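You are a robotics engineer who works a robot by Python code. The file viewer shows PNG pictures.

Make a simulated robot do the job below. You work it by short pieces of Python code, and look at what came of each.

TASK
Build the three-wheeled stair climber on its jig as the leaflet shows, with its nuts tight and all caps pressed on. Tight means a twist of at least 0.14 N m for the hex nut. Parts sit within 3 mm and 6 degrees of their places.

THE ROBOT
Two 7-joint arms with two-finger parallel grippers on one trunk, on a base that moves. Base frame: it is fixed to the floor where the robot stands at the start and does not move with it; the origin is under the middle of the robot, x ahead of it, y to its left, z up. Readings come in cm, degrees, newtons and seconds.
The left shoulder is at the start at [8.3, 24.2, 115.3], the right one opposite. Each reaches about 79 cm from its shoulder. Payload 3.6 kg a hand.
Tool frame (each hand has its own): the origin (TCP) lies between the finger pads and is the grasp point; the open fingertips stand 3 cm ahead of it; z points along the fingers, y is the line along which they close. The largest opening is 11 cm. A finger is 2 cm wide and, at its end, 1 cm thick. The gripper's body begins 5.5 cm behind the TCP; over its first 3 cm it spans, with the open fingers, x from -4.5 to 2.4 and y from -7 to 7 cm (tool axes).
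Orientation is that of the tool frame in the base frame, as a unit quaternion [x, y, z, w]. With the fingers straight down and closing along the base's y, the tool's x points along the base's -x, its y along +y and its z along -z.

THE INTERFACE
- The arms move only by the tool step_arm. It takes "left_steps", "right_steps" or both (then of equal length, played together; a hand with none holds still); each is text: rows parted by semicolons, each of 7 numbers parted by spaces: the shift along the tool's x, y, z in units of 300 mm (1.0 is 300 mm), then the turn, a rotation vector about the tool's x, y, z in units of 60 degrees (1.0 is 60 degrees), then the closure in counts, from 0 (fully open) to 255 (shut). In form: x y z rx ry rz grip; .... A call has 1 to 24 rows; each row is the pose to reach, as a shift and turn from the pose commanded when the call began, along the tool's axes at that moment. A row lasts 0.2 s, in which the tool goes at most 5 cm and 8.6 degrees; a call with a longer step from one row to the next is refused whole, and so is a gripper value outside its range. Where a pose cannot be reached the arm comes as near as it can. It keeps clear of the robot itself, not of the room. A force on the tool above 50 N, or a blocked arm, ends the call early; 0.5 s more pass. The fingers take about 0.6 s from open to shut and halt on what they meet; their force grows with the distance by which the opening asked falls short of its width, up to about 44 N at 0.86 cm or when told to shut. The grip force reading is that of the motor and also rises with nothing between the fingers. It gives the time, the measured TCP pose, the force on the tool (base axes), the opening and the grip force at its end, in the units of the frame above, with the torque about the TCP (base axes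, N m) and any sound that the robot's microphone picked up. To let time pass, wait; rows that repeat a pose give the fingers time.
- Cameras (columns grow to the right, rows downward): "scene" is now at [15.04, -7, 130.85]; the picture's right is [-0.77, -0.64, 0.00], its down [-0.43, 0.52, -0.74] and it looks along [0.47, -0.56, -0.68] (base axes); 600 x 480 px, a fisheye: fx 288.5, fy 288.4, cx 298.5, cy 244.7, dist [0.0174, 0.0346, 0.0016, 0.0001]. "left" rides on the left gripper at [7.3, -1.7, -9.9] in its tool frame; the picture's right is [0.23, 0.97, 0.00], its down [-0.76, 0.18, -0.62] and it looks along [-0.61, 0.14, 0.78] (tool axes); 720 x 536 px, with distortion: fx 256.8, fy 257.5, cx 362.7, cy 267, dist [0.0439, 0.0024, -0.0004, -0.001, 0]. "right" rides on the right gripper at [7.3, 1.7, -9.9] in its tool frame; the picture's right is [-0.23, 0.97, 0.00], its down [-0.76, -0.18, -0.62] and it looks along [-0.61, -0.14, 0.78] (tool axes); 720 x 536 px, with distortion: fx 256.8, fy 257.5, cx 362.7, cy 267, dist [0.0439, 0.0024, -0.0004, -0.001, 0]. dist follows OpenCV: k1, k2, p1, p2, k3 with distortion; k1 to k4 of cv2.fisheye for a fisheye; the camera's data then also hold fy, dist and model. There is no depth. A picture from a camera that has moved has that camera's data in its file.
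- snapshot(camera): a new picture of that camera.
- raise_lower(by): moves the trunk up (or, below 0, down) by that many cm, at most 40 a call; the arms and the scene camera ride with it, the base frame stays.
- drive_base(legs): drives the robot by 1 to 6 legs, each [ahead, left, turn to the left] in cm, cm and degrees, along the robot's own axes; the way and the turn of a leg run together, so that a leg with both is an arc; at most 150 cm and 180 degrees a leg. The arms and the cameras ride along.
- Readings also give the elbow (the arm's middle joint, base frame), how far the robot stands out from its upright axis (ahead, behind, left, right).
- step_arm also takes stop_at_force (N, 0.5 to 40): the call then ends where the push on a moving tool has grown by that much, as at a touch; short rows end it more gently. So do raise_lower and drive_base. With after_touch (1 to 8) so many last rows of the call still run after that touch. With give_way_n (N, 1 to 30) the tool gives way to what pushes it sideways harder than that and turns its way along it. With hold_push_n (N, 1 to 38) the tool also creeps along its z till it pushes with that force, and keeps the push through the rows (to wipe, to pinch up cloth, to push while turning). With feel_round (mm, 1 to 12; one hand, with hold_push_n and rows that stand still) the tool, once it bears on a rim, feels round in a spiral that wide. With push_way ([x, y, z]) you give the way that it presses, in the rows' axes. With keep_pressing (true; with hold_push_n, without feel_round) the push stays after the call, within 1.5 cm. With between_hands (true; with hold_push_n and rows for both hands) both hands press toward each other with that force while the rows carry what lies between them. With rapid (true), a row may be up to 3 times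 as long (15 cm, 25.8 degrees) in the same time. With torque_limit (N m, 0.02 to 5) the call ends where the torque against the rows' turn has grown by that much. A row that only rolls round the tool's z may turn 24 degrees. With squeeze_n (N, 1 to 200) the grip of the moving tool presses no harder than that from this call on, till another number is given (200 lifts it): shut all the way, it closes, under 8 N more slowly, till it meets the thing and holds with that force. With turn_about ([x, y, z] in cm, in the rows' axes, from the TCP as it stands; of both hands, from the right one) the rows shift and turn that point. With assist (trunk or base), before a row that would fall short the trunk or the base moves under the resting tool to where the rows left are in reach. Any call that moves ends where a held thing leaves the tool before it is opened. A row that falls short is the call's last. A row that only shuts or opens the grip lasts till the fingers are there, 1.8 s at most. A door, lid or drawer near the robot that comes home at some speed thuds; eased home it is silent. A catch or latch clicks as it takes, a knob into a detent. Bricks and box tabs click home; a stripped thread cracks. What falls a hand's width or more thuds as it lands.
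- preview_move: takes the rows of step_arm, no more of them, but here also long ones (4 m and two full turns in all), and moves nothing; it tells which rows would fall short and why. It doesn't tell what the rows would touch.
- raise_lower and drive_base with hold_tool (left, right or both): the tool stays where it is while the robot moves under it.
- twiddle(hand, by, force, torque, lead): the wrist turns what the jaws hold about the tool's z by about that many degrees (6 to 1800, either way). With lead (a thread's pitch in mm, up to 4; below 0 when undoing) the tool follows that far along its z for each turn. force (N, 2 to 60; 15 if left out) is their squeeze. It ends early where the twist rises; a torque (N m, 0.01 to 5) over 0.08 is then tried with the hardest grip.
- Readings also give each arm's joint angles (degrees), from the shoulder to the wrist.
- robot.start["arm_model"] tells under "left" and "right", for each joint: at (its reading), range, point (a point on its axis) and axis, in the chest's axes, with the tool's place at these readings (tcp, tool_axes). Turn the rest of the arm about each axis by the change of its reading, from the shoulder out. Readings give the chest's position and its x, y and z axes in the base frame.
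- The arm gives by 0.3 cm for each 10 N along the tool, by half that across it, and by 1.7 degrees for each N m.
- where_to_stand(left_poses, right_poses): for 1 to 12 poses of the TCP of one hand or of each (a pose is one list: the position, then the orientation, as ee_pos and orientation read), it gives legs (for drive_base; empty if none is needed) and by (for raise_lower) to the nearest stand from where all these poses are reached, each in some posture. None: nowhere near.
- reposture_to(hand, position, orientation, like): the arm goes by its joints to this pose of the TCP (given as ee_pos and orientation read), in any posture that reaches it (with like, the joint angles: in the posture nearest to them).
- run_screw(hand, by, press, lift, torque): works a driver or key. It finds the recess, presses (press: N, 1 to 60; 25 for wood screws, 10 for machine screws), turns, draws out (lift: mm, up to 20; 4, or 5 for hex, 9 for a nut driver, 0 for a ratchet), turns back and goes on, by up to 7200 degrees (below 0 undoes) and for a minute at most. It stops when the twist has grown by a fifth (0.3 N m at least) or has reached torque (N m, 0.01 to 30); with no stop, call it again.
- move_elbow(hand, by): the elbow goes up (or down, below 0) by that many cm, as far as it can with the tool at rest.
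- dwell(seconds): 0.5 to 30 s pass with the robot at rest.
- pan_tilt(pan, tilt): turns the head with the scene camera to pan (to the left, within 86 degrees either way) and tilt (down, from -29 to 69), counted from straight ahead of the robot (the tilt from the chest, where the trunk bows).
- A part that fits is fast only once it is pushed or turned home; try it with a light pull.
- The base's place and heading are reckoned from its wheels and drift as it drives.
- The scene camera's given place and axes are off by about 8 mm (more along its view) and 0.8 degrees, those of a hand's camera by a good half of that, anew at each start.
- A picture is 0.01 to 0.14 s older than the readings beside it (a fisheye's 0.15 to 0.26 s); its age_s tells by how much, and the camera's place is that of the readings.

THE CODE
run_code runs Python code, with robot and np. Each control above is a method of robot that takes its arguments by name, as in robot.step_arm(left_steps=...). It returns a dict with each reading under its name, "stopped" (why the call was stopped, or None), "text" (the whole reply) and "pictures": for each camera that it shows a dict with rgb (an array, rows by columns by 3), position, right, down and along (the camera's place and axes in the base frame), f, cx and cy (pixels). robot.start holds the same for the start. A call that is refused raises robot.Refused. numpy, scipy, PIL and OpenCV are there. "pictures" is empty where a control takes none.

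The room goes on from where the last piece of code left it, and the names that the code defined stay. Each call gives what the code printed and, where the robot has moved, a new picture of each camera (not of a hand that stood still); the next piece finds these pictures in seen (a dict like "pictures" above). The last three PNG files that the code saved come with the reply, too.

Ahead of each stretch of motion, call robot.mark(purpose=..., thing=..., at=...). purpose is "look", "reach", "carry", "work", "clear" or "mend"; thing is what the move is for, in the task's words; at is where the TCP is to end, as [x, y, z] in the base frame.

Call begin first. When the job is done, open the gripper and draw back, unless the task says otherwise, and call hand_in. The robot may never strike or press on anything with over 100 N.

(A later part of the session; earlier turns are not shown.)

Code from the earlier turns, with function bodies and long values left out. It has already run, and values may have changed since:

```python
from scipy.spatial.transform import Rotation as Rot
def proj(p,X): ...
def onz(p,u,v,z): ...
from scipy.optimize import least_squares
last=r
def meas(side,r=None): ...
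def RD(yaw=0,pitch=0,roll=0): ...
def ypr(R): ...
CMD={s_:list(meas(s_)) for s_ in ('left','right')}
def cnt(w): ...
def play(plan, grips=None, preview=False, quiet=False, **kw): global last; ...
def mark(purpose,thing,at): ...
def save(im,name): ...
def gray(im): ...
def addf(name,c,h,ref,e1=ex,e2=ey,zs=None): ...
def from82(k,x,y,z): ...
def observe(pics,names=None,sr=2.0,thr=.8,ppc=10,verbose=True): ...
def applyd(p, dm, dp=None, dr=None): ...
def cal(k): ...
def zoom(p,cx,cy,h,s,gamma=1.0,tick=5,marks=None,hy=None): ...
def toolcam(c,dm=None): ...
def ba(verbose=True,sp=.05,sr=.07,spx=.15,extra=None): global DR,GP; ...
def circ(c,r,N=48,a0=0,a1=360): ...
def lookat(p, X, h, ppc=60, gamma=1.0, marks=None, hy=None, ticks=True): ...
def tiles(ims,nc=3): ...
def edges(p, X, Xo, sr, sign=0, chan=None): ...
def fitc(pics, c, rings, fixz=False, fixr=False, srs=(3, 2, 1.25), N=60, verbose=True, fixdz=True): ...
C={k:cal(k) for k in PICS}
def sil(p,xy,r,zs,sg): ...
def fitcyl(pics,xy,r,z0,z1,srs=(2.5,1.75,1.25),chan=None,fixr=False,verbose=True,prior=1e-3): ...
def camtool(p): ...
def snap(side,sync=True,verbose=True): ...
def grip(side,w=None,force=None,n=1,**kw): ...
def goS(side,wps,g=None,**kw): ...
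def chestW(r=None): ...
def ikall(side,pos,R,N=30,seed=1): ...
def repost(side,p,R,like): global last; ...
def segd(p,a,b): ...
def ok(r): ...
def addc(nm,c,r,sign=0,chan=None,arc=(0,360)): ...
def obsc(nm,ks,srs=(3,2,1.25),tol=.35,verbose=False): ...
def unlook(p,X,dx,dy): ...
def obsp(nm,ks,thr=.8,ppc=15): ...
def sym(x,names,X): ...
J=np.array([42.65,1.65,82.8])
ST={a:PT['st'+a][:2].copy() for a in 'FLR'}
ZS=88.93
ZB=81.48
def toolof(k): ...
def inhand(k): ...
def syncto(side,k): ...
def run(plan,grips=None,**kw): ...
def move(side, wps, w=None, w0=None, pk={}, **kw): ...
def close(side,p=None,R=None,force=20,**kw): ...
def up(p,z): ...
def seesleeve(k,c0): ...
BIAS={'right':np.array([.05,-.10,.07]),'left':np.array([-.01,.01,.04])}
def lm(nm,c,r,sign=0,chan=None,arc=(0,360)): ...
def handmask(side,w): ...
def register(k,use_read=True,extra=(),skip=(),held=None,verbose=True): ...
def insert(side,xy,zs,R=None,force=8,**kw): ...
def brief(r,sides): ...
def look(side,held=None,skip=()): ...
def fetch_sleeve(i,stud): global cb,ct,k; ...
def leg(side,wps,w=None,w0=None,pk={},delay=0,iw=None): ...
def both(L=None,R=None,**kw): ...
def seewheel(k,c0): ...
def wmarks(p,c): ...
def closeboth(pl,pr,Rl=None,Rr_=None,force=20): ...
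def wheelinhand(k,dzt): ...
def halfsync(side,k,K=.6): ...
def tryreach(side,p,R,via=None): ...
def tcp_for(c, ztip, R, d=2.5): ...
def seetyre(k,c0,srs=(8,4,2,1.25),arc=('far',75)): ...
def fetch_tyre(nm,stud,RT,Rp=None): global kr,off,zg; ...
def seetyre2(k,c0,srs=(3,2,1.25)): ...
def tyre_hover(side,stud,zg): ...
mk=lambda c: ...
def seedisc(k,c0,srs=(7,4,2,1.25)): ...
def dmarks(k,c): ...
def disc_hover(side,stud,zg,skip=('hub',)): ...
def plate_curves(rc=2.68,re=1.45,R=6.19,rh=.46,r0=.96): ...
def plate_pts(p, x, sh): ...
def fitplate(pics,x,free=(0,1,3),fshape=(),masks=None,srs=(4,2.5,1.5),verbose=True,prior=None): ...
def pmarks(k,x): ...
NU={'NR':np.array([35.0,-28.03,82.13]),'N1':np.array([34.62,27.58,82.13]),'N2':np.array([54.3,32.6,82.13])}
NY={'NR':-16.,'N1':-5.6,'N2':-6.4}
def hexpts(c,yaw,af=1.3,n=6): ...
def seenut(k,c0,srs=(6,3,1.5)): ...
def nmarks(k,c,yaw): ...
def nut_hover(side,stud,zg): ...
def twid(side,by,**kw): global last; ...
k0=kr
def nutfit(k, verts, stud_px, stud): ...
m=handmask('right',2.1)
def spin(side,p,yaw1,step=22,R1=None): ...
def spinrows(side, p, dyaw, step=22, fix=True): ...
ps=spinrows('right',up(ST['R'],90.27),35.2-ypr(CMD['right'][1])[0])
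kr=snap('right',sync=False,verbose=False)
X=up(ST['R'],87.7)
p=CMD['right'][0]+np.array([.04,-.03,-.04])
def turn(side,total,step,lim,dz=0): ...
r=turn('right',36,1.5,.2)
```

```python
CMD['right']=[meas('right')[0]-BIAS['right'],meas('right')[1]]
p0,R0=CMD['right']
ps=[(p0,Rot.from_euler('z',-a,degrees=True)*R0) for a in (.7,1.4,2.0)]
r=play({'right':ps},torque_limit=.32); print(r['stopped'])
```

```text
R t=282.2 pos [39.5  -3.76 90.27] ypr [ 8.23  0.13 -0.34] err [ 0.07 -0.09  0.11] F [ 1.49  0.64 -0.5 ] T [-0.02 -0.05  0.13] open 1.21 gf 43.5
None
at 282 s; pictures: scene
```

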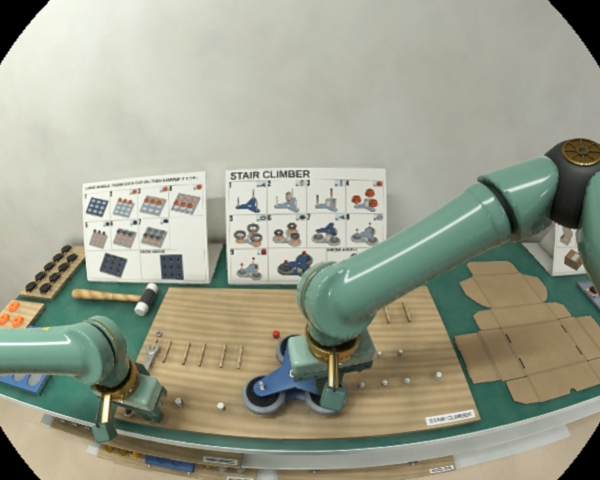

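```python
def nudge(side,a,lim=.3):
    p0,R0=CMD[side]
    n=max(2,int(round(a/1.5)))
    r=play({side:[(p0,Rot.from_euler('z',-a*(i+1)/n,degrees=True)*R0) for i in range(n)]},torque_limit=lim)
    return r
for i in range(3):
    r=nudge('right',4,.2)
    if r['stopped'] or r['right_torque'][2]>=.21 or r['right_opening']>1.3: break
```

```text
R t=283.1 pos [39.5  -3.76 90.27] ypr [ 4.1   0.13 -0.22] err [ 0.07 -0.09  0.11] F [-0.05  2.96 -0.7 ] T [-0.02  0.04  0.15] open 1.21 gf 44.1
R t=283.9 pos [39.5  -3.75 90.27] ypr [ 0.07  0.04 -0.34] err [ 0.07 -0.08  0.11] F [1.4  0.62 1.2 ] T [0.13 0.02 0.23] open 1.22 gf 43.7
at 284 s; pictures: scene, right
```

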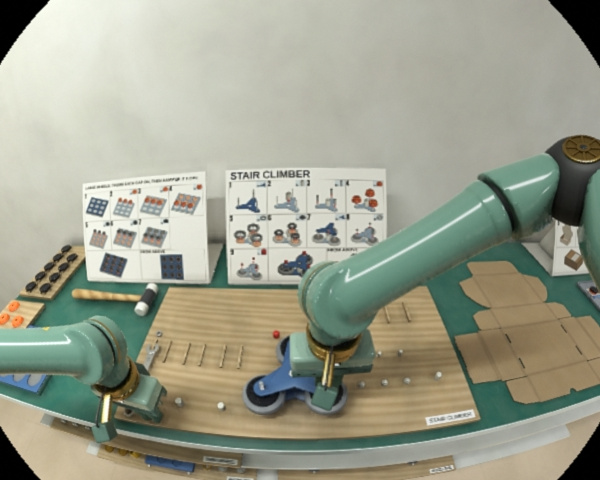

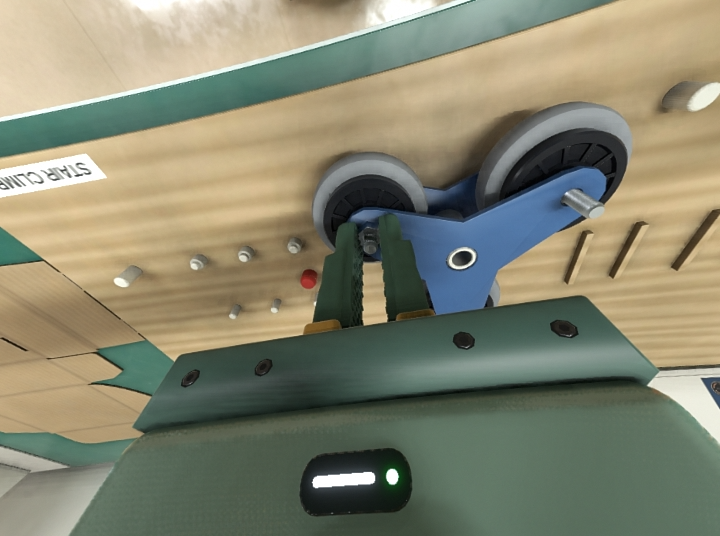

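```python
CP={'C1':np.array([45.8,-10.9,82.7]),'C2':np.array([54.7,5.7,82.7]),'C3':np.array([65.5,-18.0,82.7])}
useC={'C1':['q4r','q8r','q22r','q23r','q45r','q37r'],'C2':['q24r','q19l','q30l','q8r','q11r','q48r'],'C3':['q21r','p2r','q25r','q45r','q46r','q11r']}
def capfit(ks,c,srs=(6,3,1.5),**kw):
    rings=[dict(r=.62,chan=(-1,1,1),sign=1,arc=('far',70)),dict(r=.68,dz=ZB-c[2],chan=(-1,1,1),sign=1,arc=('near',70),freez=True)]
    return fitc([C[k_] for k_ in ks],c,rings,srs=srs,**kw)
for nm in CP: CP[nm],rs,dz=capfit(useC[nm],CP[nm])
save(tiles([lookat(C[k_],CP[nm]-[0,0,.5],1.3,80,marks=[(circ(CP[nm],.62,12),(0,255,0)),(circ(up(CP[nm],ZB),.68,12),(0,0,255))]) for nm in CP for k_ in useC[nm]],6),'a.png')
```

```text
c [ 46.14 -10.91  82.78] r [0.64 0.75] dz [ 0.   -1.21] med [0.22 0.12 0.16 0.07 0.11 0.11 0.11 0.1  0.29 0.12 0.11 0.1 ] n [60, 60, 60, 60, 60, 60, 60, 60, 60, 60, 60, 60]
c [55.    5.59 82.78] r [0.61 0.68] dz [ 0.   -1.32] med [0.7  0.39 0.11 0.22 0.8  0.89 0.06 0.14 0.34 0.5  0.36 0.18] n [38, 49, 60, 60, 23, 28, 60, 60, 60, 60, 19, 56]
c [ 66.13 -18.    82.73] r [0.68 0.63] dz [ 0.   -1.26] med [0.47 0.29 0.24 0.14 0.32 0.18 0.2  0.13 0.61 0.17 0.09 0.14] n [28, 45, 60, 59, 60, 60, 60, 60, 60, 60, 60, 60]
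at 284 s; pictures: a.png
```

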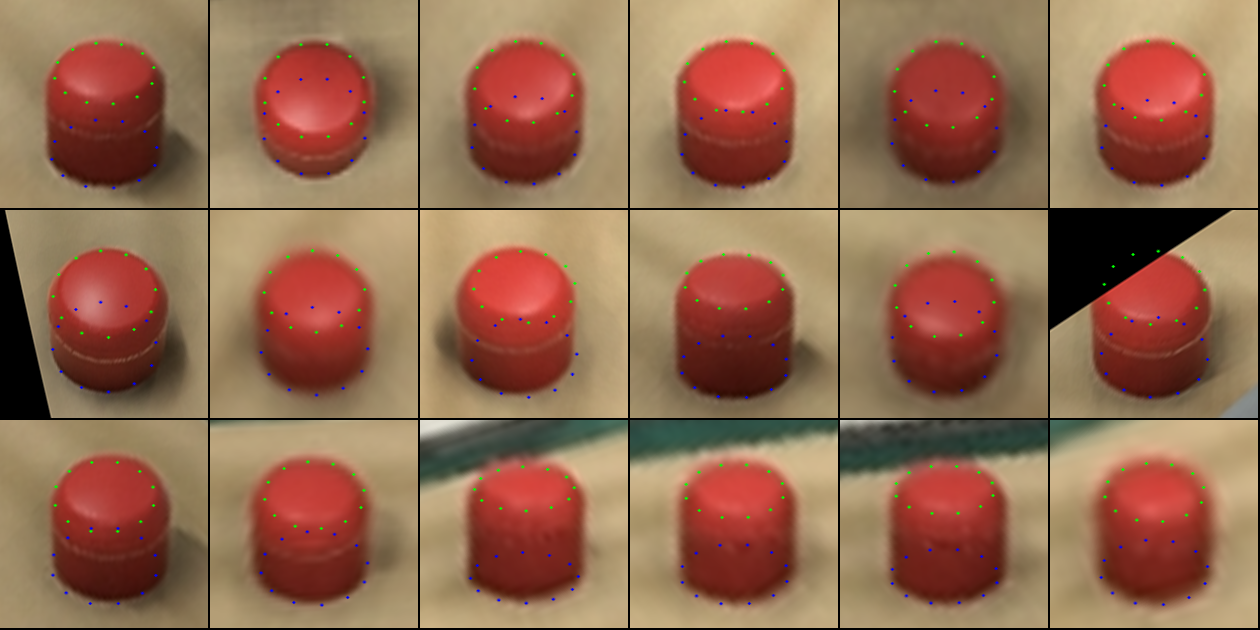

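```python
for nm in CP: CP[nm][2]=82.78
here=CMD['right'][0]; gR=up(CP['C3'],84.85); hl=CMD['left'][0]; RNL=RD(20)
zl=84.64+.12
mark("carry","hex nut",up(ST['L'],90.9))
r=both(R=leg('right',[(up(here,94.5),RD(0)),(up(gR,92),RD(0)),(gR,RD(0))],w0=2.8,pk=dict(vmax=4,blend=2.4)),
       L=leg('left',[(up(hl,95),RD(0)),(up(ST['L'],97),RNL),(up(ST['L'],94.6),RNL)],delay=5,pk=dict(vmax=3.6,blend=3)))
print([x for x in r['text'].split('\n') if 'allow' in x])
def seecap(k,c0,srs=(6,3,1.5)):
    rings=[dict(r=.64,chan=(-1,1,1),sign=1,arc=('far',70)),dict(r=.73,dz=-1.24,chan=(-1,1,1),sign=1,arc=('near',70))]
    return fitc([C[k]],c0,rings,fixz=True,fixr=True,srs=srs)[0]
kr=look('right',held=(1,-2,-3.3)); cr=seecap(kr,CP['C3']); print('rel',cr-toolof(kr)[0])
kl,off=nut_hover('left','L',zl)
```

```text
L t=287.7 pos [39.96  7.06 94.74] ypr [19.92 -0.11  0.01] err [ 0.29 -0.01  0.14] F [-0.23 -0.36 -0.2 ] T [ 0.   -0.02 -0.02] open 1.24 gf 21.1
R t=287.7 pos [ 66.05 -17.86  85.06] ypr [0.07 0.11 0.01] err [-0.08  0.14  0.21] F [-0.68 -0.15 -1.2 ] T [-0.    0.01 -0.02] open 2.83 gf 0.2
["left joints allow a turn about the tool's z of: [350.0, -80.0]", "right joints allow a turn about the tool's z of: [130.0, -220.0]"]
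 reg q51r pose [ 65.98 -17.79  85.  ] [ 0.11 -0.01  0.1 ] dp [ 0.02  0.04 -0.01 -0.04 -0.05 -0.02] 
c [ 66.15 -17.89  82.78] r [0.64 0.73] dz [ 0.   -1.24] med [0.8  0.12] n [60, 60]
rel [ 0.17 -0.1  -2.22]
 reg q52l pose [39.84  7.02 94.72] [19.86 -0.2   0.02] dp [ 0.04  0.11  0.06  0.04 -0.02 -0.09] pgA:0.2 pgB:0.4 pgC:0.1 hub:1.0 sp0:0.4 pg1:0.4
c [39.79  6.98 92.09] r [0.43] dz [0.] med [0.2] n [46]
nut-tcp [-0.05 -0.03] in tool [ 0.05 -0.01  2.63] nut-stud [ 0.13 -0.09] stud px [[365.22 206.87]]
at 288 s; pictures: scene, right, left, a.png
```

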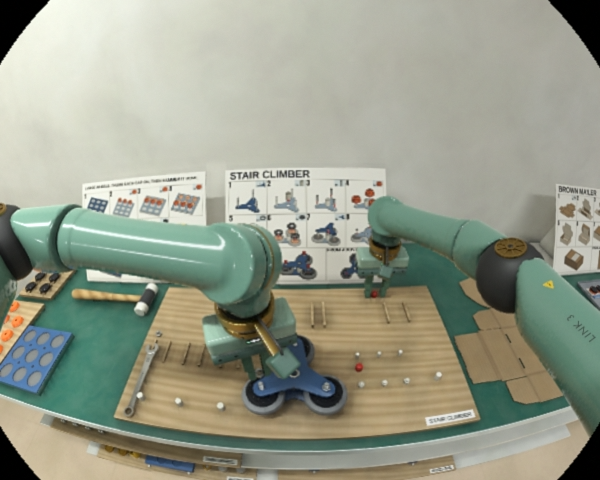

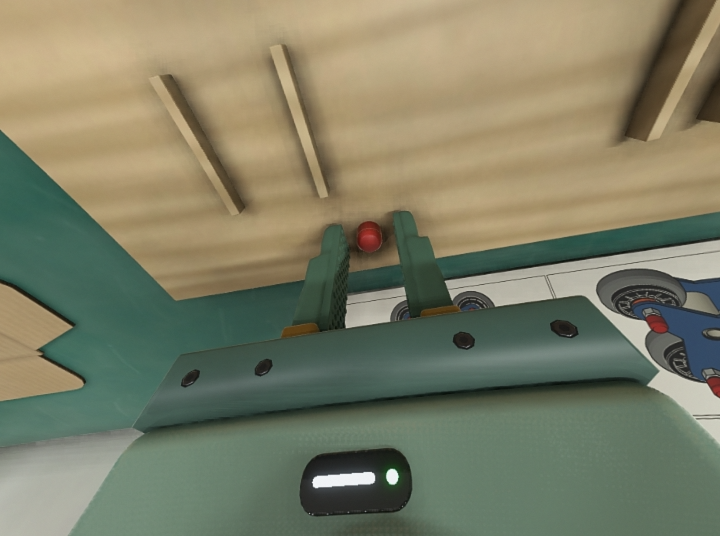

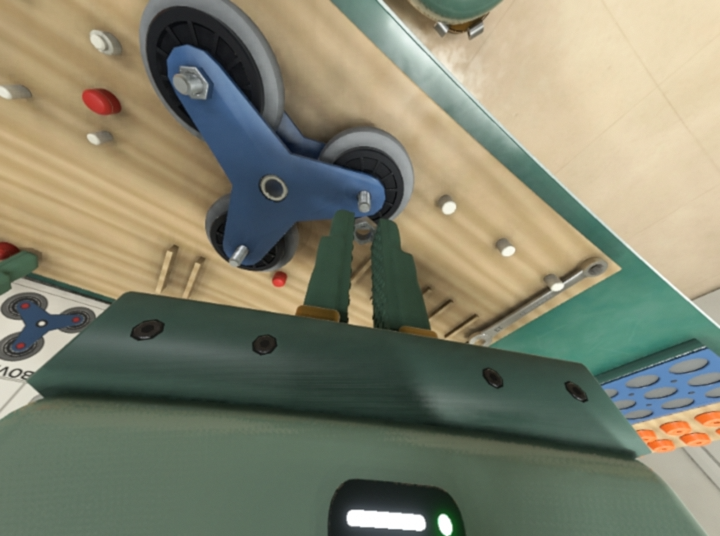

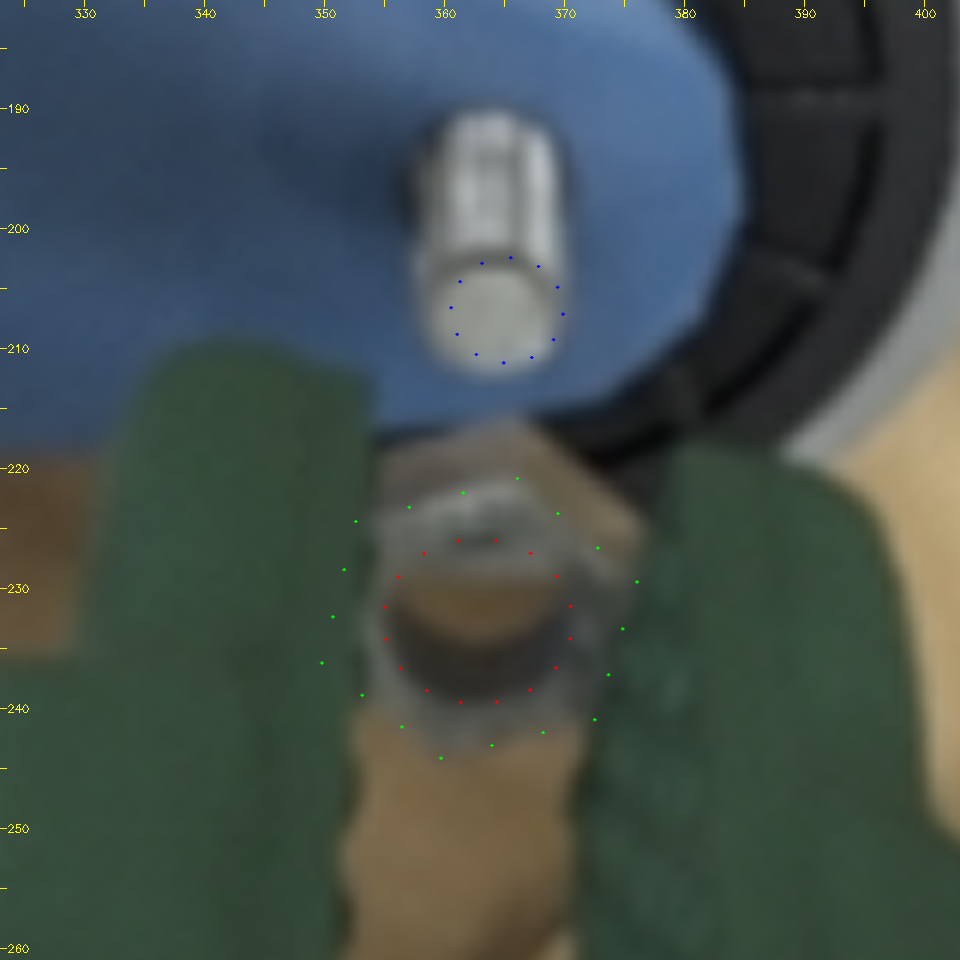

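```python
s_=onz(C[kl],364.4,207.6,ZS); print(s_)
t=ST['L']+.7*(s_[:2]-ST['L'])-off*.5
r=insert('left',t,[93.4,92.6,92.2,91.9,91.4,91.1,90.9,90.7,90.6,90.6],RNL,force=4)
kl=snap('left',sync=False,verbose=False); register(kl,held=(1,-2.4,-3.2))
save(zoom(C[kl],362,228,40,12),'a.png')
```

```text
[39.74  7.06 88.93]
L t=290.5 pos [39.78  7.03 90.93] ypr [19.7  -0.24 -0.1 ] err [ 0.04 -0.05  0.33] F [-0.64 -0.35  1.9 ] T [0.05 0.01 0.01] open 1.24 gf 21.5
  ! ["stopped in row 9 (left hand): the force on the tool changed by as much as was asked; the commanded pose now lies on the row's line, as far along as the tool got"]
 reg q53l pose [39.76  7.04 90.89] [19.76 -0.22  0.03] dp [-0.08  0.14  0.08  0.04 -0.   -0.12] pgA:0.2 pgB:0.3 pgC:0.3 hub:1.0 sp0:0.8 pg1:0.6
at 291 s; pictures: scene, left, a.png
```

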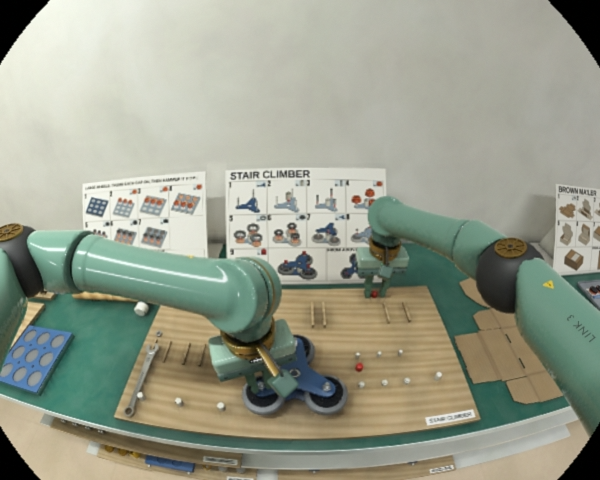

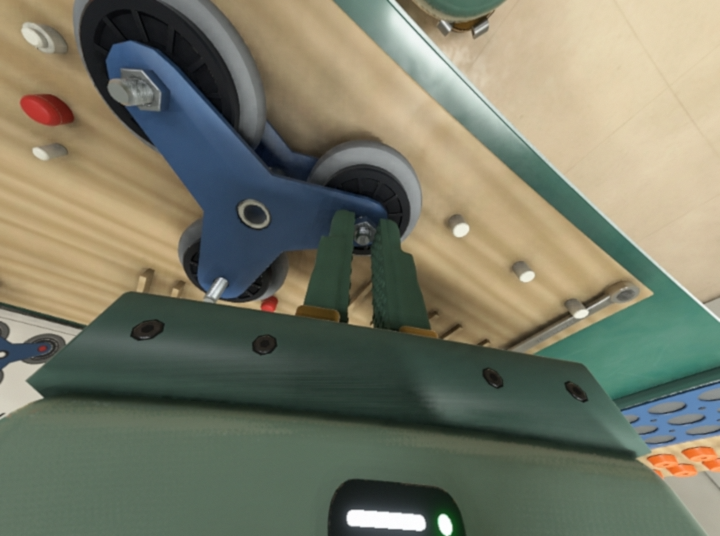

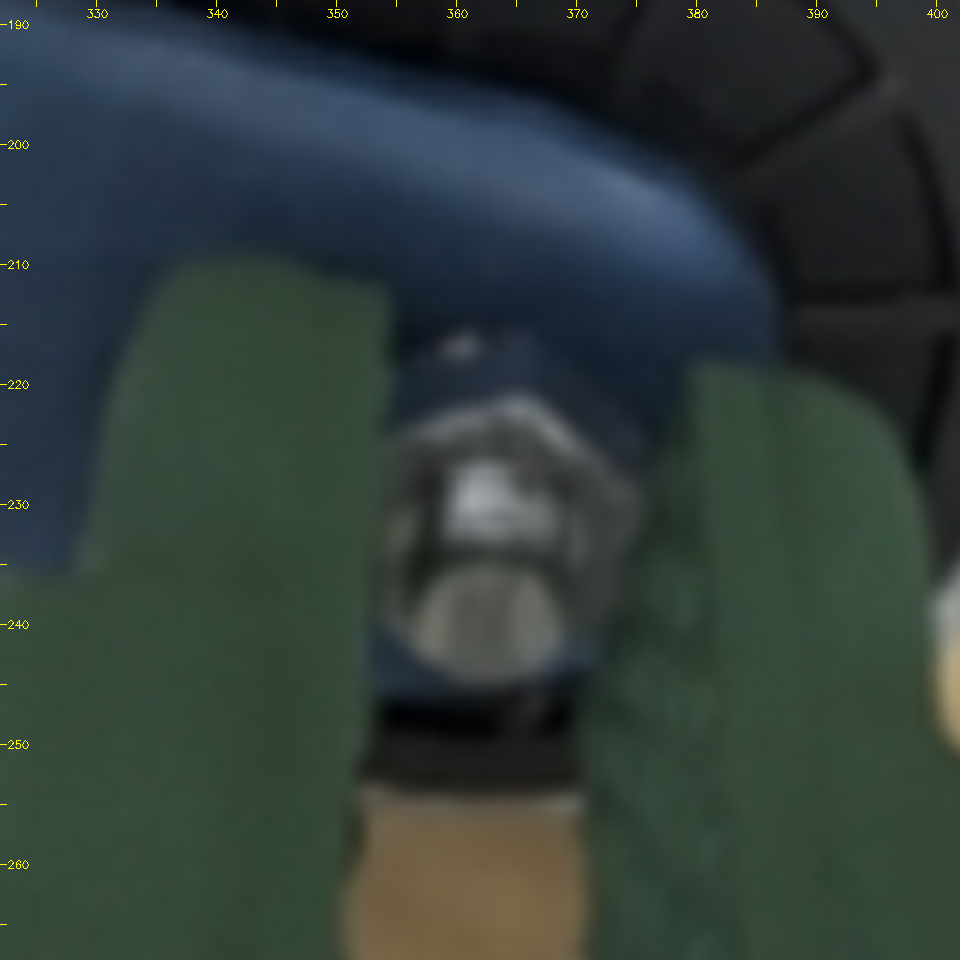

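```python
TURNED={}
def stroke(side,total,step=22,lim=.1,pitch=.125,**kw):
    p0,R0=CMD[side]; n=int(np.ceil(total/step)); f=(np.arange(n)+1)/n
    ps=[(p0-[0,0,pitch*total/360*x],Rot.from_euler('z',-total*x,degrees=True)*R0) for x in f]
    y0=ypr(meas(side)[1])[0]
    r=run({side:ps},torque_limit=lim,**kw)
    d=(y0-ypr(meas(side)[1])[0]+20)%360-20; TURNED[side]=TURNED.get(side,0)+d
    print('   turned %.1f total %.1f'%(d,TURNED[side]))
    if r['stopped']: CMD[side]=[up(p0,p0[2]-pitch*d/360),Rot.from_euler('z',-d,degrees=True)*R0]
    return r
def regrip(side,back,w=2.2,step=23):
    p0,R0=CMD[side]; n=int(np.ceil(back/step))
    ps=[(p0,R0)]+[(p0,Rot.from_euler('z',back*(i+1)/n,degrees=True)*R0) for i in range(n)]
    ps+=[ps[-1]]*2
    return play({side:ps},{side:[cnt(w)]*(n+2)+[255]},quiet=True)
mark("work","hex nut",up(ST['L'],90.35))
CMD['left'][0][2]-=.04; TURNED['left']=0
r=stroke('left',240,squeeze_n=30)
print(r['left_joint angles'])
```

```text
Traceback (most recent call last):
  File "code94", line 19, in <module>
    r=stroke('left',240,squeeze_n=30)
  File "code94", line 7, in stroke
    r=run({side:ps},torque_limit=lim,**kw)
  File "code35", line 8, in run
    if not ok(pv): raise RuntimeError(pv['text'])
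                   ^^^^^^^^^^^^^^^^^^^^^^^^^^^^^^
RuntimeError: left hand would fall short: row 9, 10, 11 (row 9: joint 3, 7 at its end (1 is at the shoulder); short by 0.1 cm and 94.0 degrees; another posture of the arm reaches the last pose; with assist the robot looks for a place from which the rows are in reach)
at 291 s; pictures: scene
```

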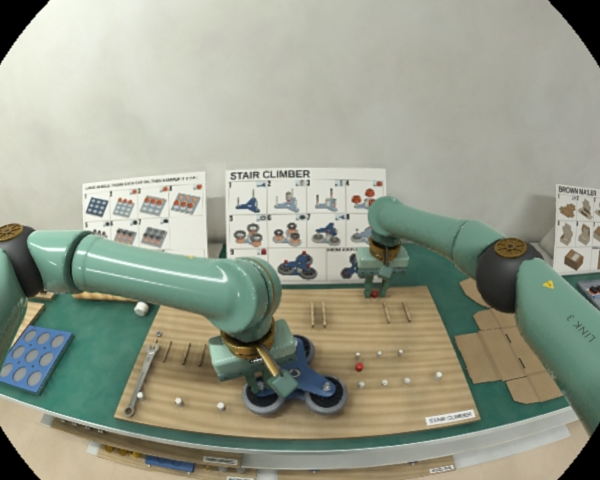

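```python
def rows(side,poses,grips):
    p0,R0=CMD[side]; out=[]; prev=np.zeros(3)
    for (p,R),g in zip(poses,grips):
        a=R0.inv().apply(p-p0)/30; v=np.degrees((R0.inv()*R).as_rotvec()); m=np.linalg.norm(v)
        if m>1e-6:
            alt=v*(m-360)/m
            if np.linalg.norm(alt-prev)<np.linalg.norm(v-prev): v=alt
        prev=v
        out.append(' '.join('%.5f'%x for x in (*a,*(v/60)))+' %d'%round(g))
    return '; '.join(out)
def stroke(side,total,step=22,lim=.1,pitch=.125,**kw):
    p0,R0=CMD[side]; n=int(np.ceil(total/step)); f=(np.arange(n)+1)/n
    ps=[(p0-[0,0,pitch*total/360*x],R0*Rot.from_euler('z',total*x,degrees=True)) for x in f]
    y0=ypr(meas(side)[1])[0]
    r=run({side:ps},torque_limit=lim,**kw)
    d=(y0-ypr(meas(side)[1])[0]+20)%360-20; TURNED[side]=TURNED.get(side,0)+d
    print('   turned %.1f total %.1f'%(d,TURNED[side]))
    if r['stopped']: CMD[side]=[up(p0,p0[2]-pitch*d/360),R0*Rot.from_euler('z',d,degrees=True)]
    return r
def regrip(side,back,w=2.2,step=23):
    p0,R0=CMD[side]; n=int(np.ceil(back/step))
    ps=[(p0,R0)]+[(p0,R0*Rot.from_euler('z',-back*(i+1)/n,degrees=True)) for i in range(n)]
    ps+=[ps[-1]]*2
    return play({side:ps},{side:[cnt(w)]*(n+2)+[255]},quiet=True)
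r=stroke('left',240,squeeze_n=30)
print(r['left_joint angles'])
```

```text
L t=293.3 pos [39.75  7.14 90.79] ypr [139.98  -0.     0.  ] err [0.01 0.07 0.02] F [-3.28  0.9   1.1 ] T [-0.02  0.08  0.03] open 1.22 gf 25.7
   turned 239.7 total 239.7
[73.5, 24.8, -72.2, 116.8, 120.1, -133.7, -84.8]
at 293 s; pictures: scene, left
```

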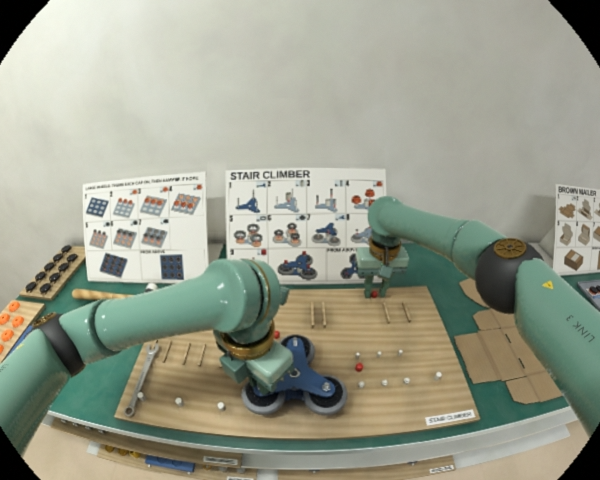

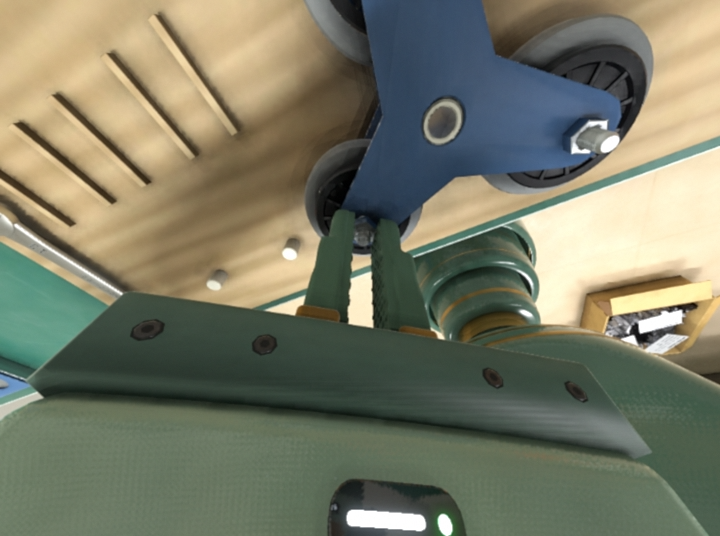

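```python
CMD['left'][0]=CMD['left'][0]+np.array([-.04,0,0])
for i in range(4):
    r=regrip('left',240); print('   regrip open',r['left_opening'],'elbow z',r['left_elbow'][2],r['stopped'])
    if r['stopped'] or not 1.1<r['left_opening']<1.32: break
    r=stroke('left',240)
    if r['stopped']: break
```

```text
regrip open 1.22 elbow z 116.23 None
L t=300.0 pos [39.79  7.06 90.72] ypr [139.98   0.15  -0.31] err [ 0.09 -0.01  0.04] F [ 0.72 -0.45  0.5 ] T [-0.   -0.03  0.  ] open 1.23 gf 23.5
   turned 240.3 total 480.0
   regrip open 1.23 elbow z 116.16 None
L t=306.9 pos [39.79  7.04 90.57] ypr [139.98   0.1   -0.21] err [ 0.09 -0.04 -0.03] F [-1.83 -0.52  0.1 ] T [0.03 0.02 0.02] open 1.23 gf 24.8
   turned 240.1 total 720.1
   regrip open 1.23 elbow z 116.02 None
L t=313.4 pos [39.88  7.19 90.67] ypr [139.98  -0.05  -0.15] err [0.18 0.12 0.15] F [-2.13  0.34  1.5 ] T [0.01 0.04 0.  ] open 1.23 gf 24.5
   turned 240.1 total 960.1
   regrip open 1.23 elbow z 116.18 None
L t=320.2 pos [39.8   7.   90.51] ypr [139.72  -0.     0.  ] err [ 0.1  -0.07  0.08] F [-4.49  3.09  1.1 ] T [ 0.15  0.06 -0.01] open 1.23 gf 24.8
   turned 240.3 total 1200.4
at 320 s; pictures: scene, left
```

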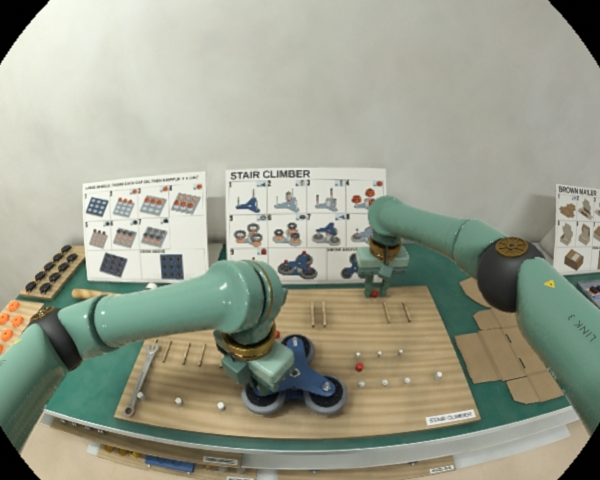

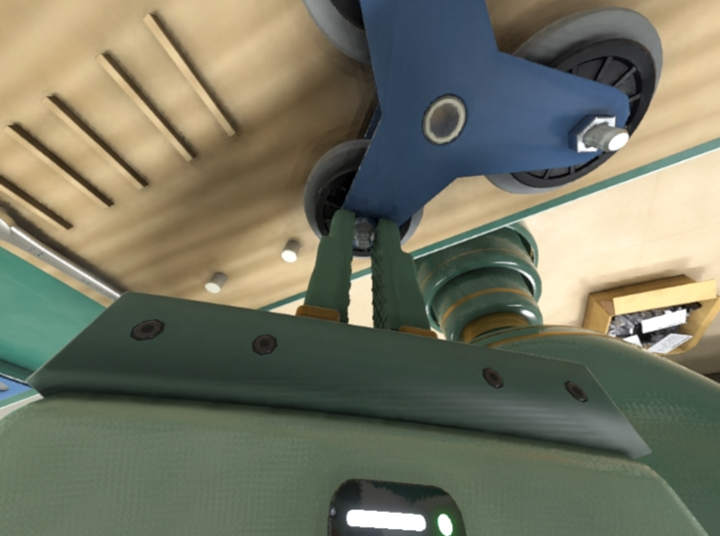

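```python
def regrip(side,back,w=2.2,step=23,dp=(0,0,0),**kw):
    p0,R0=CMD[side]; n=int(np.ceil(back/step)); p1=p0+np.array(dp)
    ps=[(p0,R0)]+[(p0,R0*Rot.from_euler('z',-back*(i+1)/n,degrees=True)) for i in range(n)]
    ps+=[(p1,ps[-1][1])]*2
    return play({side:ps},{side:[cnt(w)]*(n+2)+[255]},quiet=True,**kw)
r=regrip('left',240,dp=(-.04,.02,-.08),squeeze_n=200); print(r['left_opening'],r['left_grip_force'])
r=stroke('left',240,step=12,lim=.1)
if not r['stopped']:
    r=regrip('left',180); print(r['left_opening'],r['left_grip_force'])
    r=stroke('left',144,step=6,lim=.1)
```

```text
1.22 44.1
L t=329.8 pos [39.78  7.07 90.44] ypr [149.78  -0.     0.  ] err [ 0.12 -0.03  0.17] F [-0.84  0.53  0.  ] T [-0.05 -0.05 -0.09] open 1.21 gf 43.9
  ! ['stopped in row 20 (left hand): the torque grew by the amount asked; the commanded pose is now the measured one']
   turned 230.5 total 1430.9
at 330 s; pictures: scene, left
```

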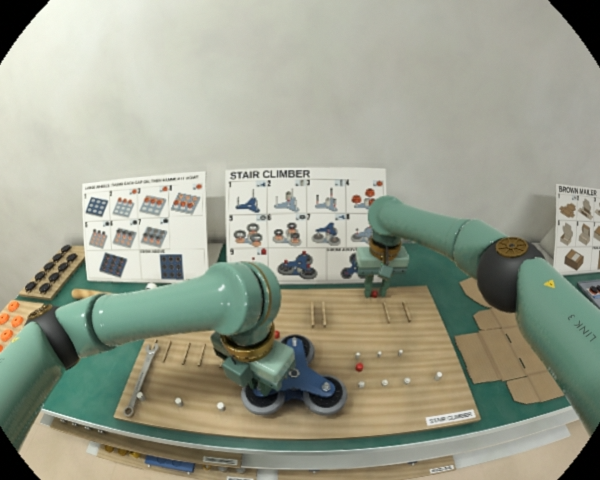

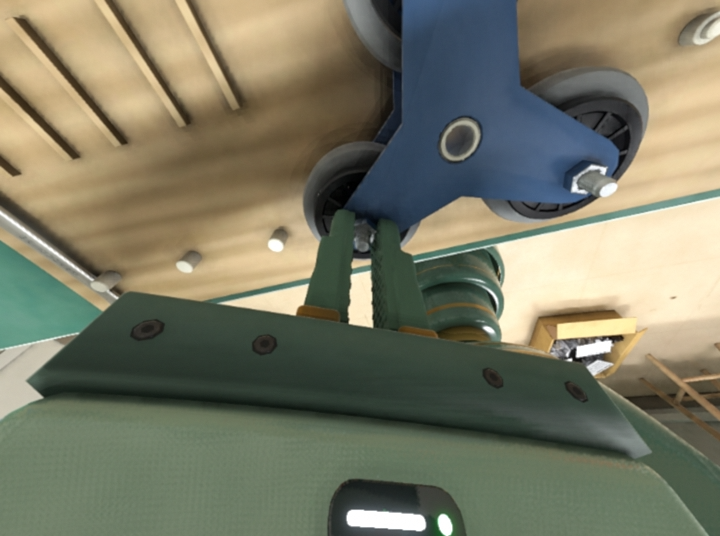

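```python
def tighten(side,target=.21,maxn=14):
    for i in range(maxn):
        tz=last[side+'_torque'][2]
        a=10 if 0.0<tz<.09 and i>0 else (6 if tz<.15 else 4)
        p0,R0=CMD[side]; n=max(2,int(round(a/2)))
        r=play({side:[(p0,R0*Rot.from_euler('z',a*(j+1)/n,degrees=True)) for j in range(n)]},torque_limit=max(.1,.32-tz))
        TURNED[side]+=a
        if r['stopped']: CMD[side]=[p0,meas(side)[1]]; break
        if r[side+'_torque'][2]>=target or r[side+'_opening']>1.3: break
    print('total',TURNED[side]); return r
CMD['left']=[meas('left')[0]-BIAS['left'],meas('left')[1]]
r=tighten('left')
```

```text
L t=330.6 pos [39.83  7.09 90.44] ypr [144.54   0.1    0.05] err [0.04 0.03 0.04] F [-1.65  0.04  0.2 ] T [ 0.03 -0.03  0.1 ] open 1.21 gf 43.7
L t=331.5 pos [39.83  7.09 90.43] ypr [138.19   0.31   0.16] err [0.04 0.03 0.03] F [ 0.35  0.28 -0.4 ] T [-0.04  0.04  0.14] open 1.21 gf 44.1
L t=332.3 pos [39.83  7.09 90.43] ypr [132.44   0.2    0.12] err [0.04 0.03 0.03] F [ 1.17 -2.91 -0.7 ] T [-0.04  0.08  0.12] open 1.22 gf 44.3
L t=333.1 pos [39.82  7.09 90.43] ypr [126.53  -0.16   0.03] err [0.03 0.03 0.03] F [ 0.64  0.35 -0.3 ] T [ 0.   -0.01  0.11] open 1.21 gf 44.6
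L t=333.9 pos [39.81  7.1  90.43] ypr [120.36  -0.07   0.09] err [0.02 0.04 0.03] F [ 1.13  0.46 -0.1 ] T [0.04 0.01 0.15] open 1.21 gf 44.0
L t=334.5 pos [39.81  7.1  90.43] ypr [116.51  -0.14   0.18] err [0.02 0.04 0.03] F [ 0.48 -0.3   0.2 ] T [-0.01 -0.02  0.2 ] open 1.21 gf 44.4
L t=335.2 pos [39.81  7.1  90.43] ypr [112.68  -0.07   0.09] err [0.02 0.04 0.03] F [ 2.37  0.84 -0.3 ] T [-0.01 -0.1   0.2 ] open 1.21 gf 43.9
L t=335.8 pos [39.81  7.1  90.43] ypr [108.29  -0.15   0.17] err [0.02 0.04 0.03] F [ 1.38 -0.2  -0.5 ] T [-0.02 -0.07  0.2 ] open 1.21 gf 43.7
L t=336.4 pos [39.81  7.1  90.43] ypr [104.65  -0.16   0.16] err [0.02 0.04 0.03] F [0.57 0.64 0.4 ] T [ 0.05 -0.03  0.16] open 1.21 gf 44.4
L t=337.0 pos [39.81  7.1  90.43] ypr [100.43  -0.08   0.08] err [0.02 0.04 0.03] F [0.55 0.74 1.8 ] T [-0.07  0.02  0.2 ] open 1.21 gf 44.2
L t=337.6 pos [39.81  7.1  90.43] ypr [96.54 -0.17  0.15] err [0.02 0.04 0.03] F [0.33 0.79 1.8 ] T [-0.03 -0.07  0.22] open 1.22 gf 43.9
total 1484.9224417828996
at 338 s; pictures: scene, left
```

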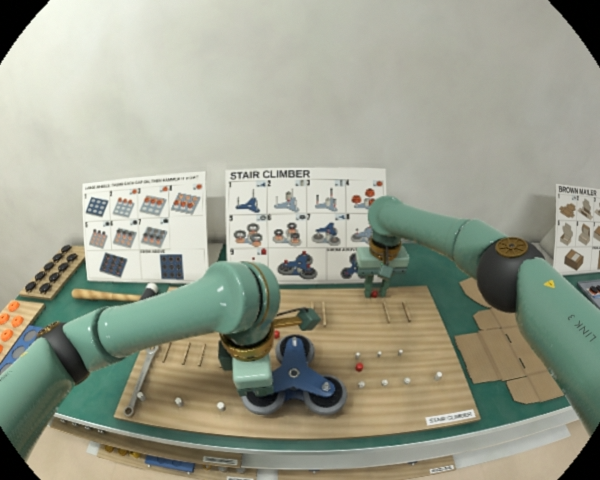

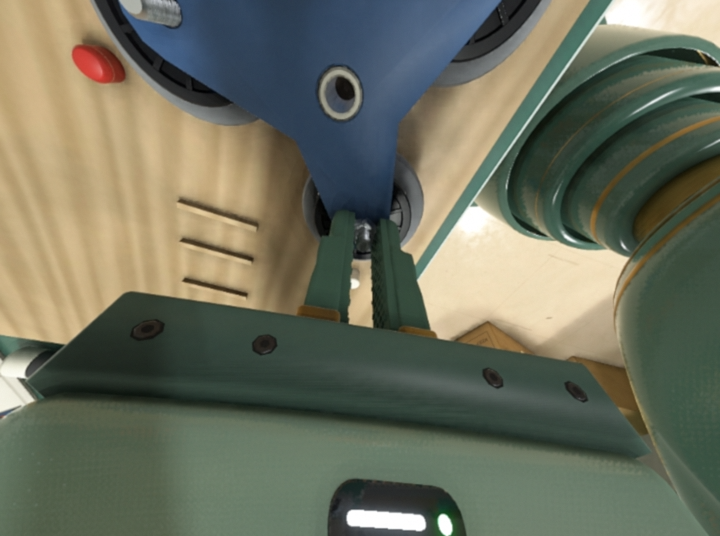

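```python
here=CMD['left'][0]; y0=ypr(CMD['left'][1])[0]; gL=up(NU['N2'],84.62)
mark("reach","hex nut",gL)
y1=NY['N2']+360
wps=[(up(here,94.5),RD(y0+35)),((46,19,95),RD(y0+140)),(up(gL,93.5),RD(y1-12)),(up(gL,89),RD(y1)),(gL,RD(y1))]
r=both(L=leg('left',wps,w0=2.8,pk=dict(vmax=2.6,wmax=18,blend=2)),rapid=True)
print(r['left_joint angles'])
kl=look('left',held=(1,-2.4,-3.2)); cl=seenut(kl,NU['N2']); print('rel',cl-toolof(kl)[0])
save(zoom(C[kl],360,230,35,10,marks=nmarks(kl,cl,NY['N2'])),'a.png')
```

```text
L t=342.3 pos [54.24 32.67 84.72] ypr [-6.19 -0.    0.  ] err [-0.06  0.07  0.1 ] F [ 0.3   0.48 -0.5 ] T [0.03 0.01 0.  ] open 2.78 gf 0.1
[90.1, 50.6, -96.3, 85.1, 111.3, -89.9, 56.0]
 reg q54l pose [54.18 32.61 84.66] [-6.17 -0.1  -0.11] dp [ 0.07  0.05  0.02  0.04 -0.05 -0.01] 
c [54.3  32.62 82.13] r [0.41] dz [0.] med [0.09] n [60]
rel [ 0.12  0.   -2.53]
at 342 s; pictures: scene, left, a.png
```

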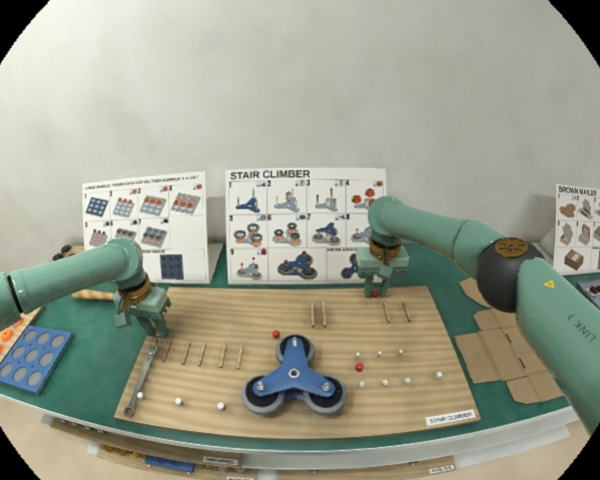

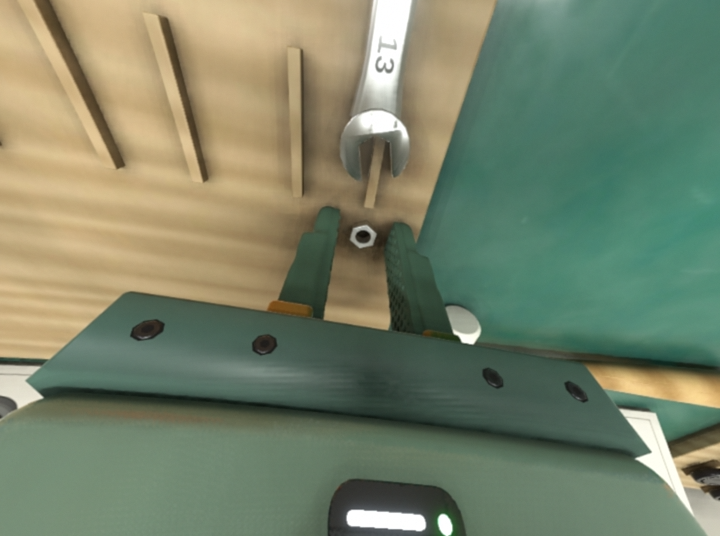

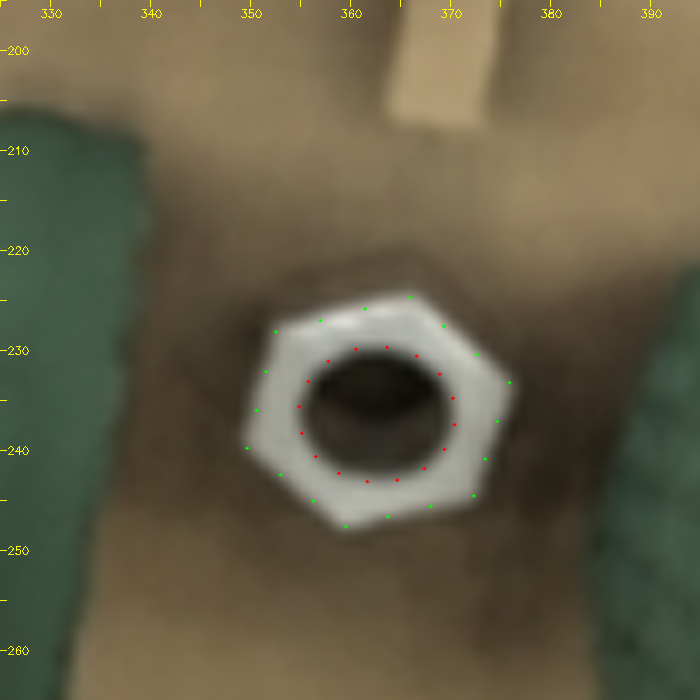

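```python
zl=toolof(kl)[0][2]-.02
r=close('left',up(cl,CMD['left'][0][2]-.02),RD(NY['N2']),20); assert 1.1<r['left_opening']<1.35
mark("carry","hex nut",up(ST['F'],90.9))
RNL=RD(15)
r=move('left',[(up(cl,94.5),RD(0)),(up(ST['F'],97),RNL),(up(ST['F'],94.6),RNL)],pk=dict(vmax=3.8,blend=3))
print([x for x in r['text'].split('\n') if 'allow' in x])
kl,off=nut_hover('left','F',zl)
```

```text
L t=344.3 pos [54.29 32.75 84.74] ypr [-6.19  0.15 -0.21] err [-0.01  0.13  0.11] F [-0.24  0.15  1.6 ] T [-0.05  0.08 -0.05] open 1.26 gf 15.5
L t=347.4 pos [48.97  1.8  94.48] ypr [15.22  0.    0.11] err [ 0.14  0.28 -0.12] F [ 0.65  0.76 -0.3 ] T [-0.01 -0.01 -0.01] open 1.24 gf 21.6
["left joints allow a turn about the tool's z of: [320.0, -90.0]"]
 reg q55l pose [48.87  1.73 94.49] [15.17  0.01 -0.02] dp [ 0.03  0.06 -0.06  0.05  0.02 -0.15] pgA:0.6 pgB:0.2 hub:0.8 sp0:0.3 sp1:0.4
c [48.88  1.72 91.98] r [0.42] dz [0.] med [0.11] n [42]
nut-tcp [ 0.01 -0.01] in tool [-0.01 -0.01  2.51] nut-stud [0.05 0.19] stud px [[360.57 207.9 ]]
at 347 s; pictures: scene, left, a.png
```

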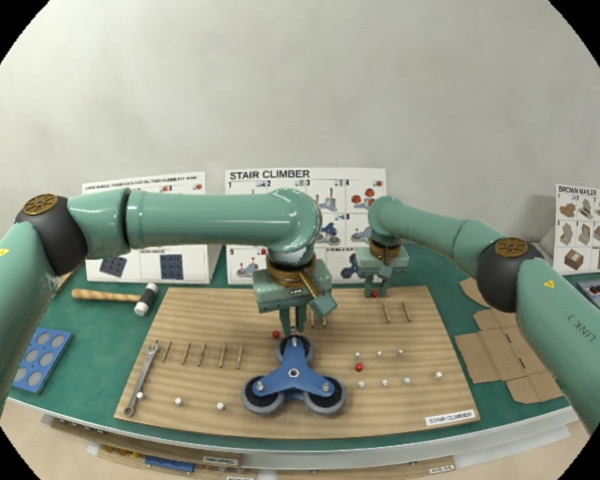

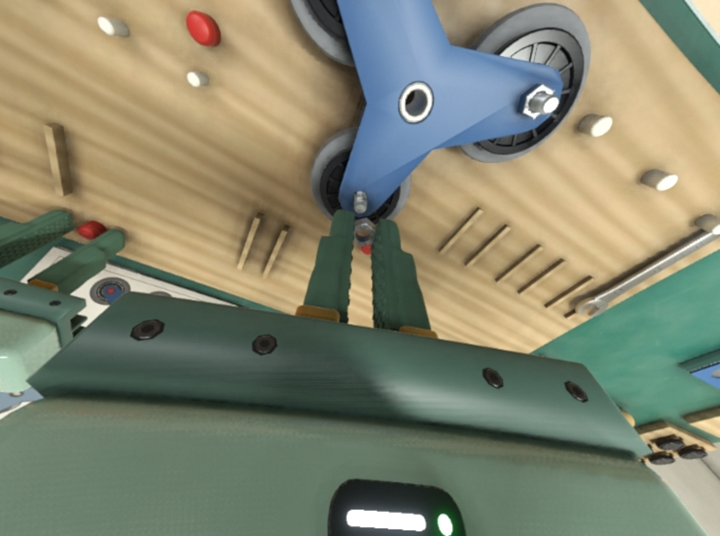

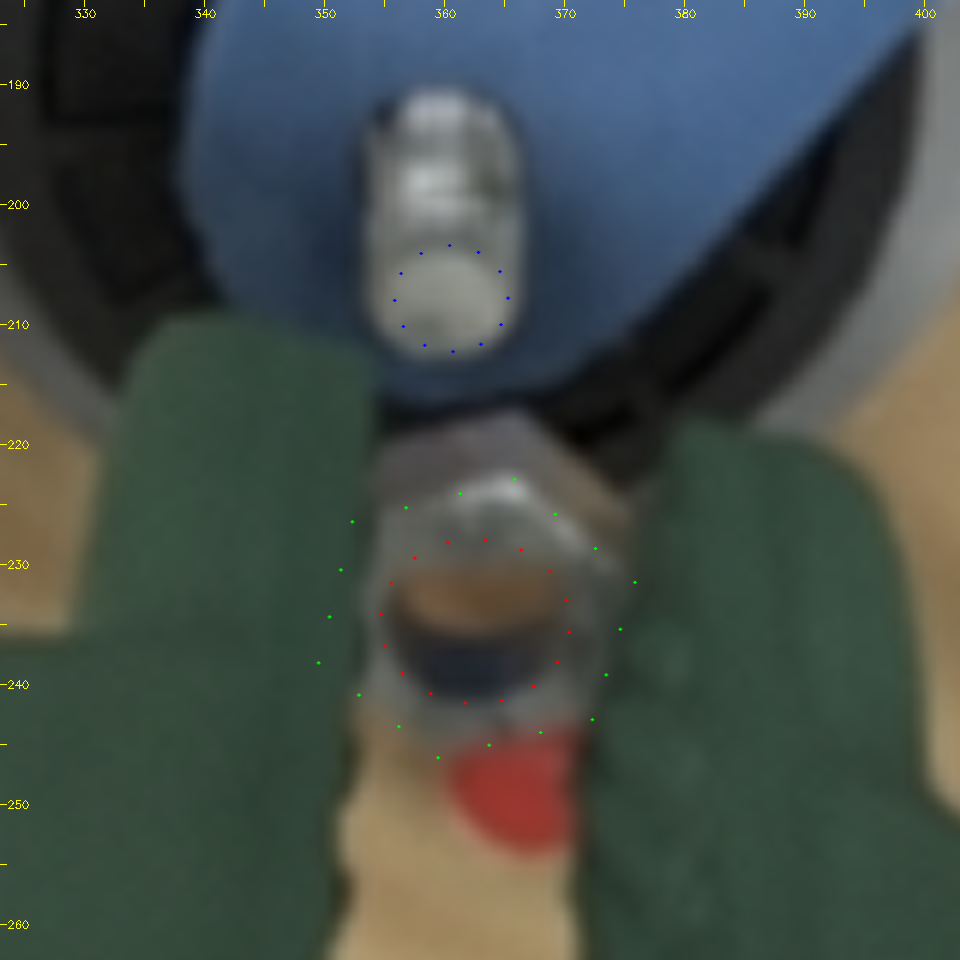

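```python
s_=onz(C[kl],360.1,208.5,ZS); print(s_)
t=ST['F']+.7*(s_[:2]-ST['F'])-off*.5
r=insert('left',t,[93.4,92.6,92.2,91.9,91.4,91.05,90.85,90.65,90.5,90.5],RNL,force=4)
z=meas('left')[0][2]; assert r['stopped'] and 90.6<z<91.1
mark("work","hex nut",up(ST['F'],90.3))
CMD['left'][0][2]-=.04; TURNED['left']=0
r=stroke('left',240,squeeze_n=30)
for i in range(4):
    if r['stopped']: break
    r=regrip('left',240); print('   regrip open',r['left_opening'],r['stopped'])
    if r['stopped'] or not 1.1<r['left_opening']<1.32: break
    r=stroke('left',240)
```

```text
[48.88  1.52 88.93]
L t=349.4 pos [48.81  1.51 92.06] ypr [15.11  0.23  0.11] err [-0.05 -0.02  1.56] F [-0.2  -0.04  0.7 ] T [0.03 0.01 0.  ] open 1.24 gf 21.8
  ! ["stopped in row 6 (left hand): the force on the tool changed by as much as was asked; the commanded pose now lies on the row's line, as far along as the tool got"]
Traceback (most recent call last):
  File "code101", line 5, in <module>
    z=meas('left')[0][2]; assert r['stopped'] and 90.6<z<91.1
                                 ^^^^^^^^^^^^^^^^^^^^^^^^^^^^
AssertionError
at 349 s; pictures: scene, left
```

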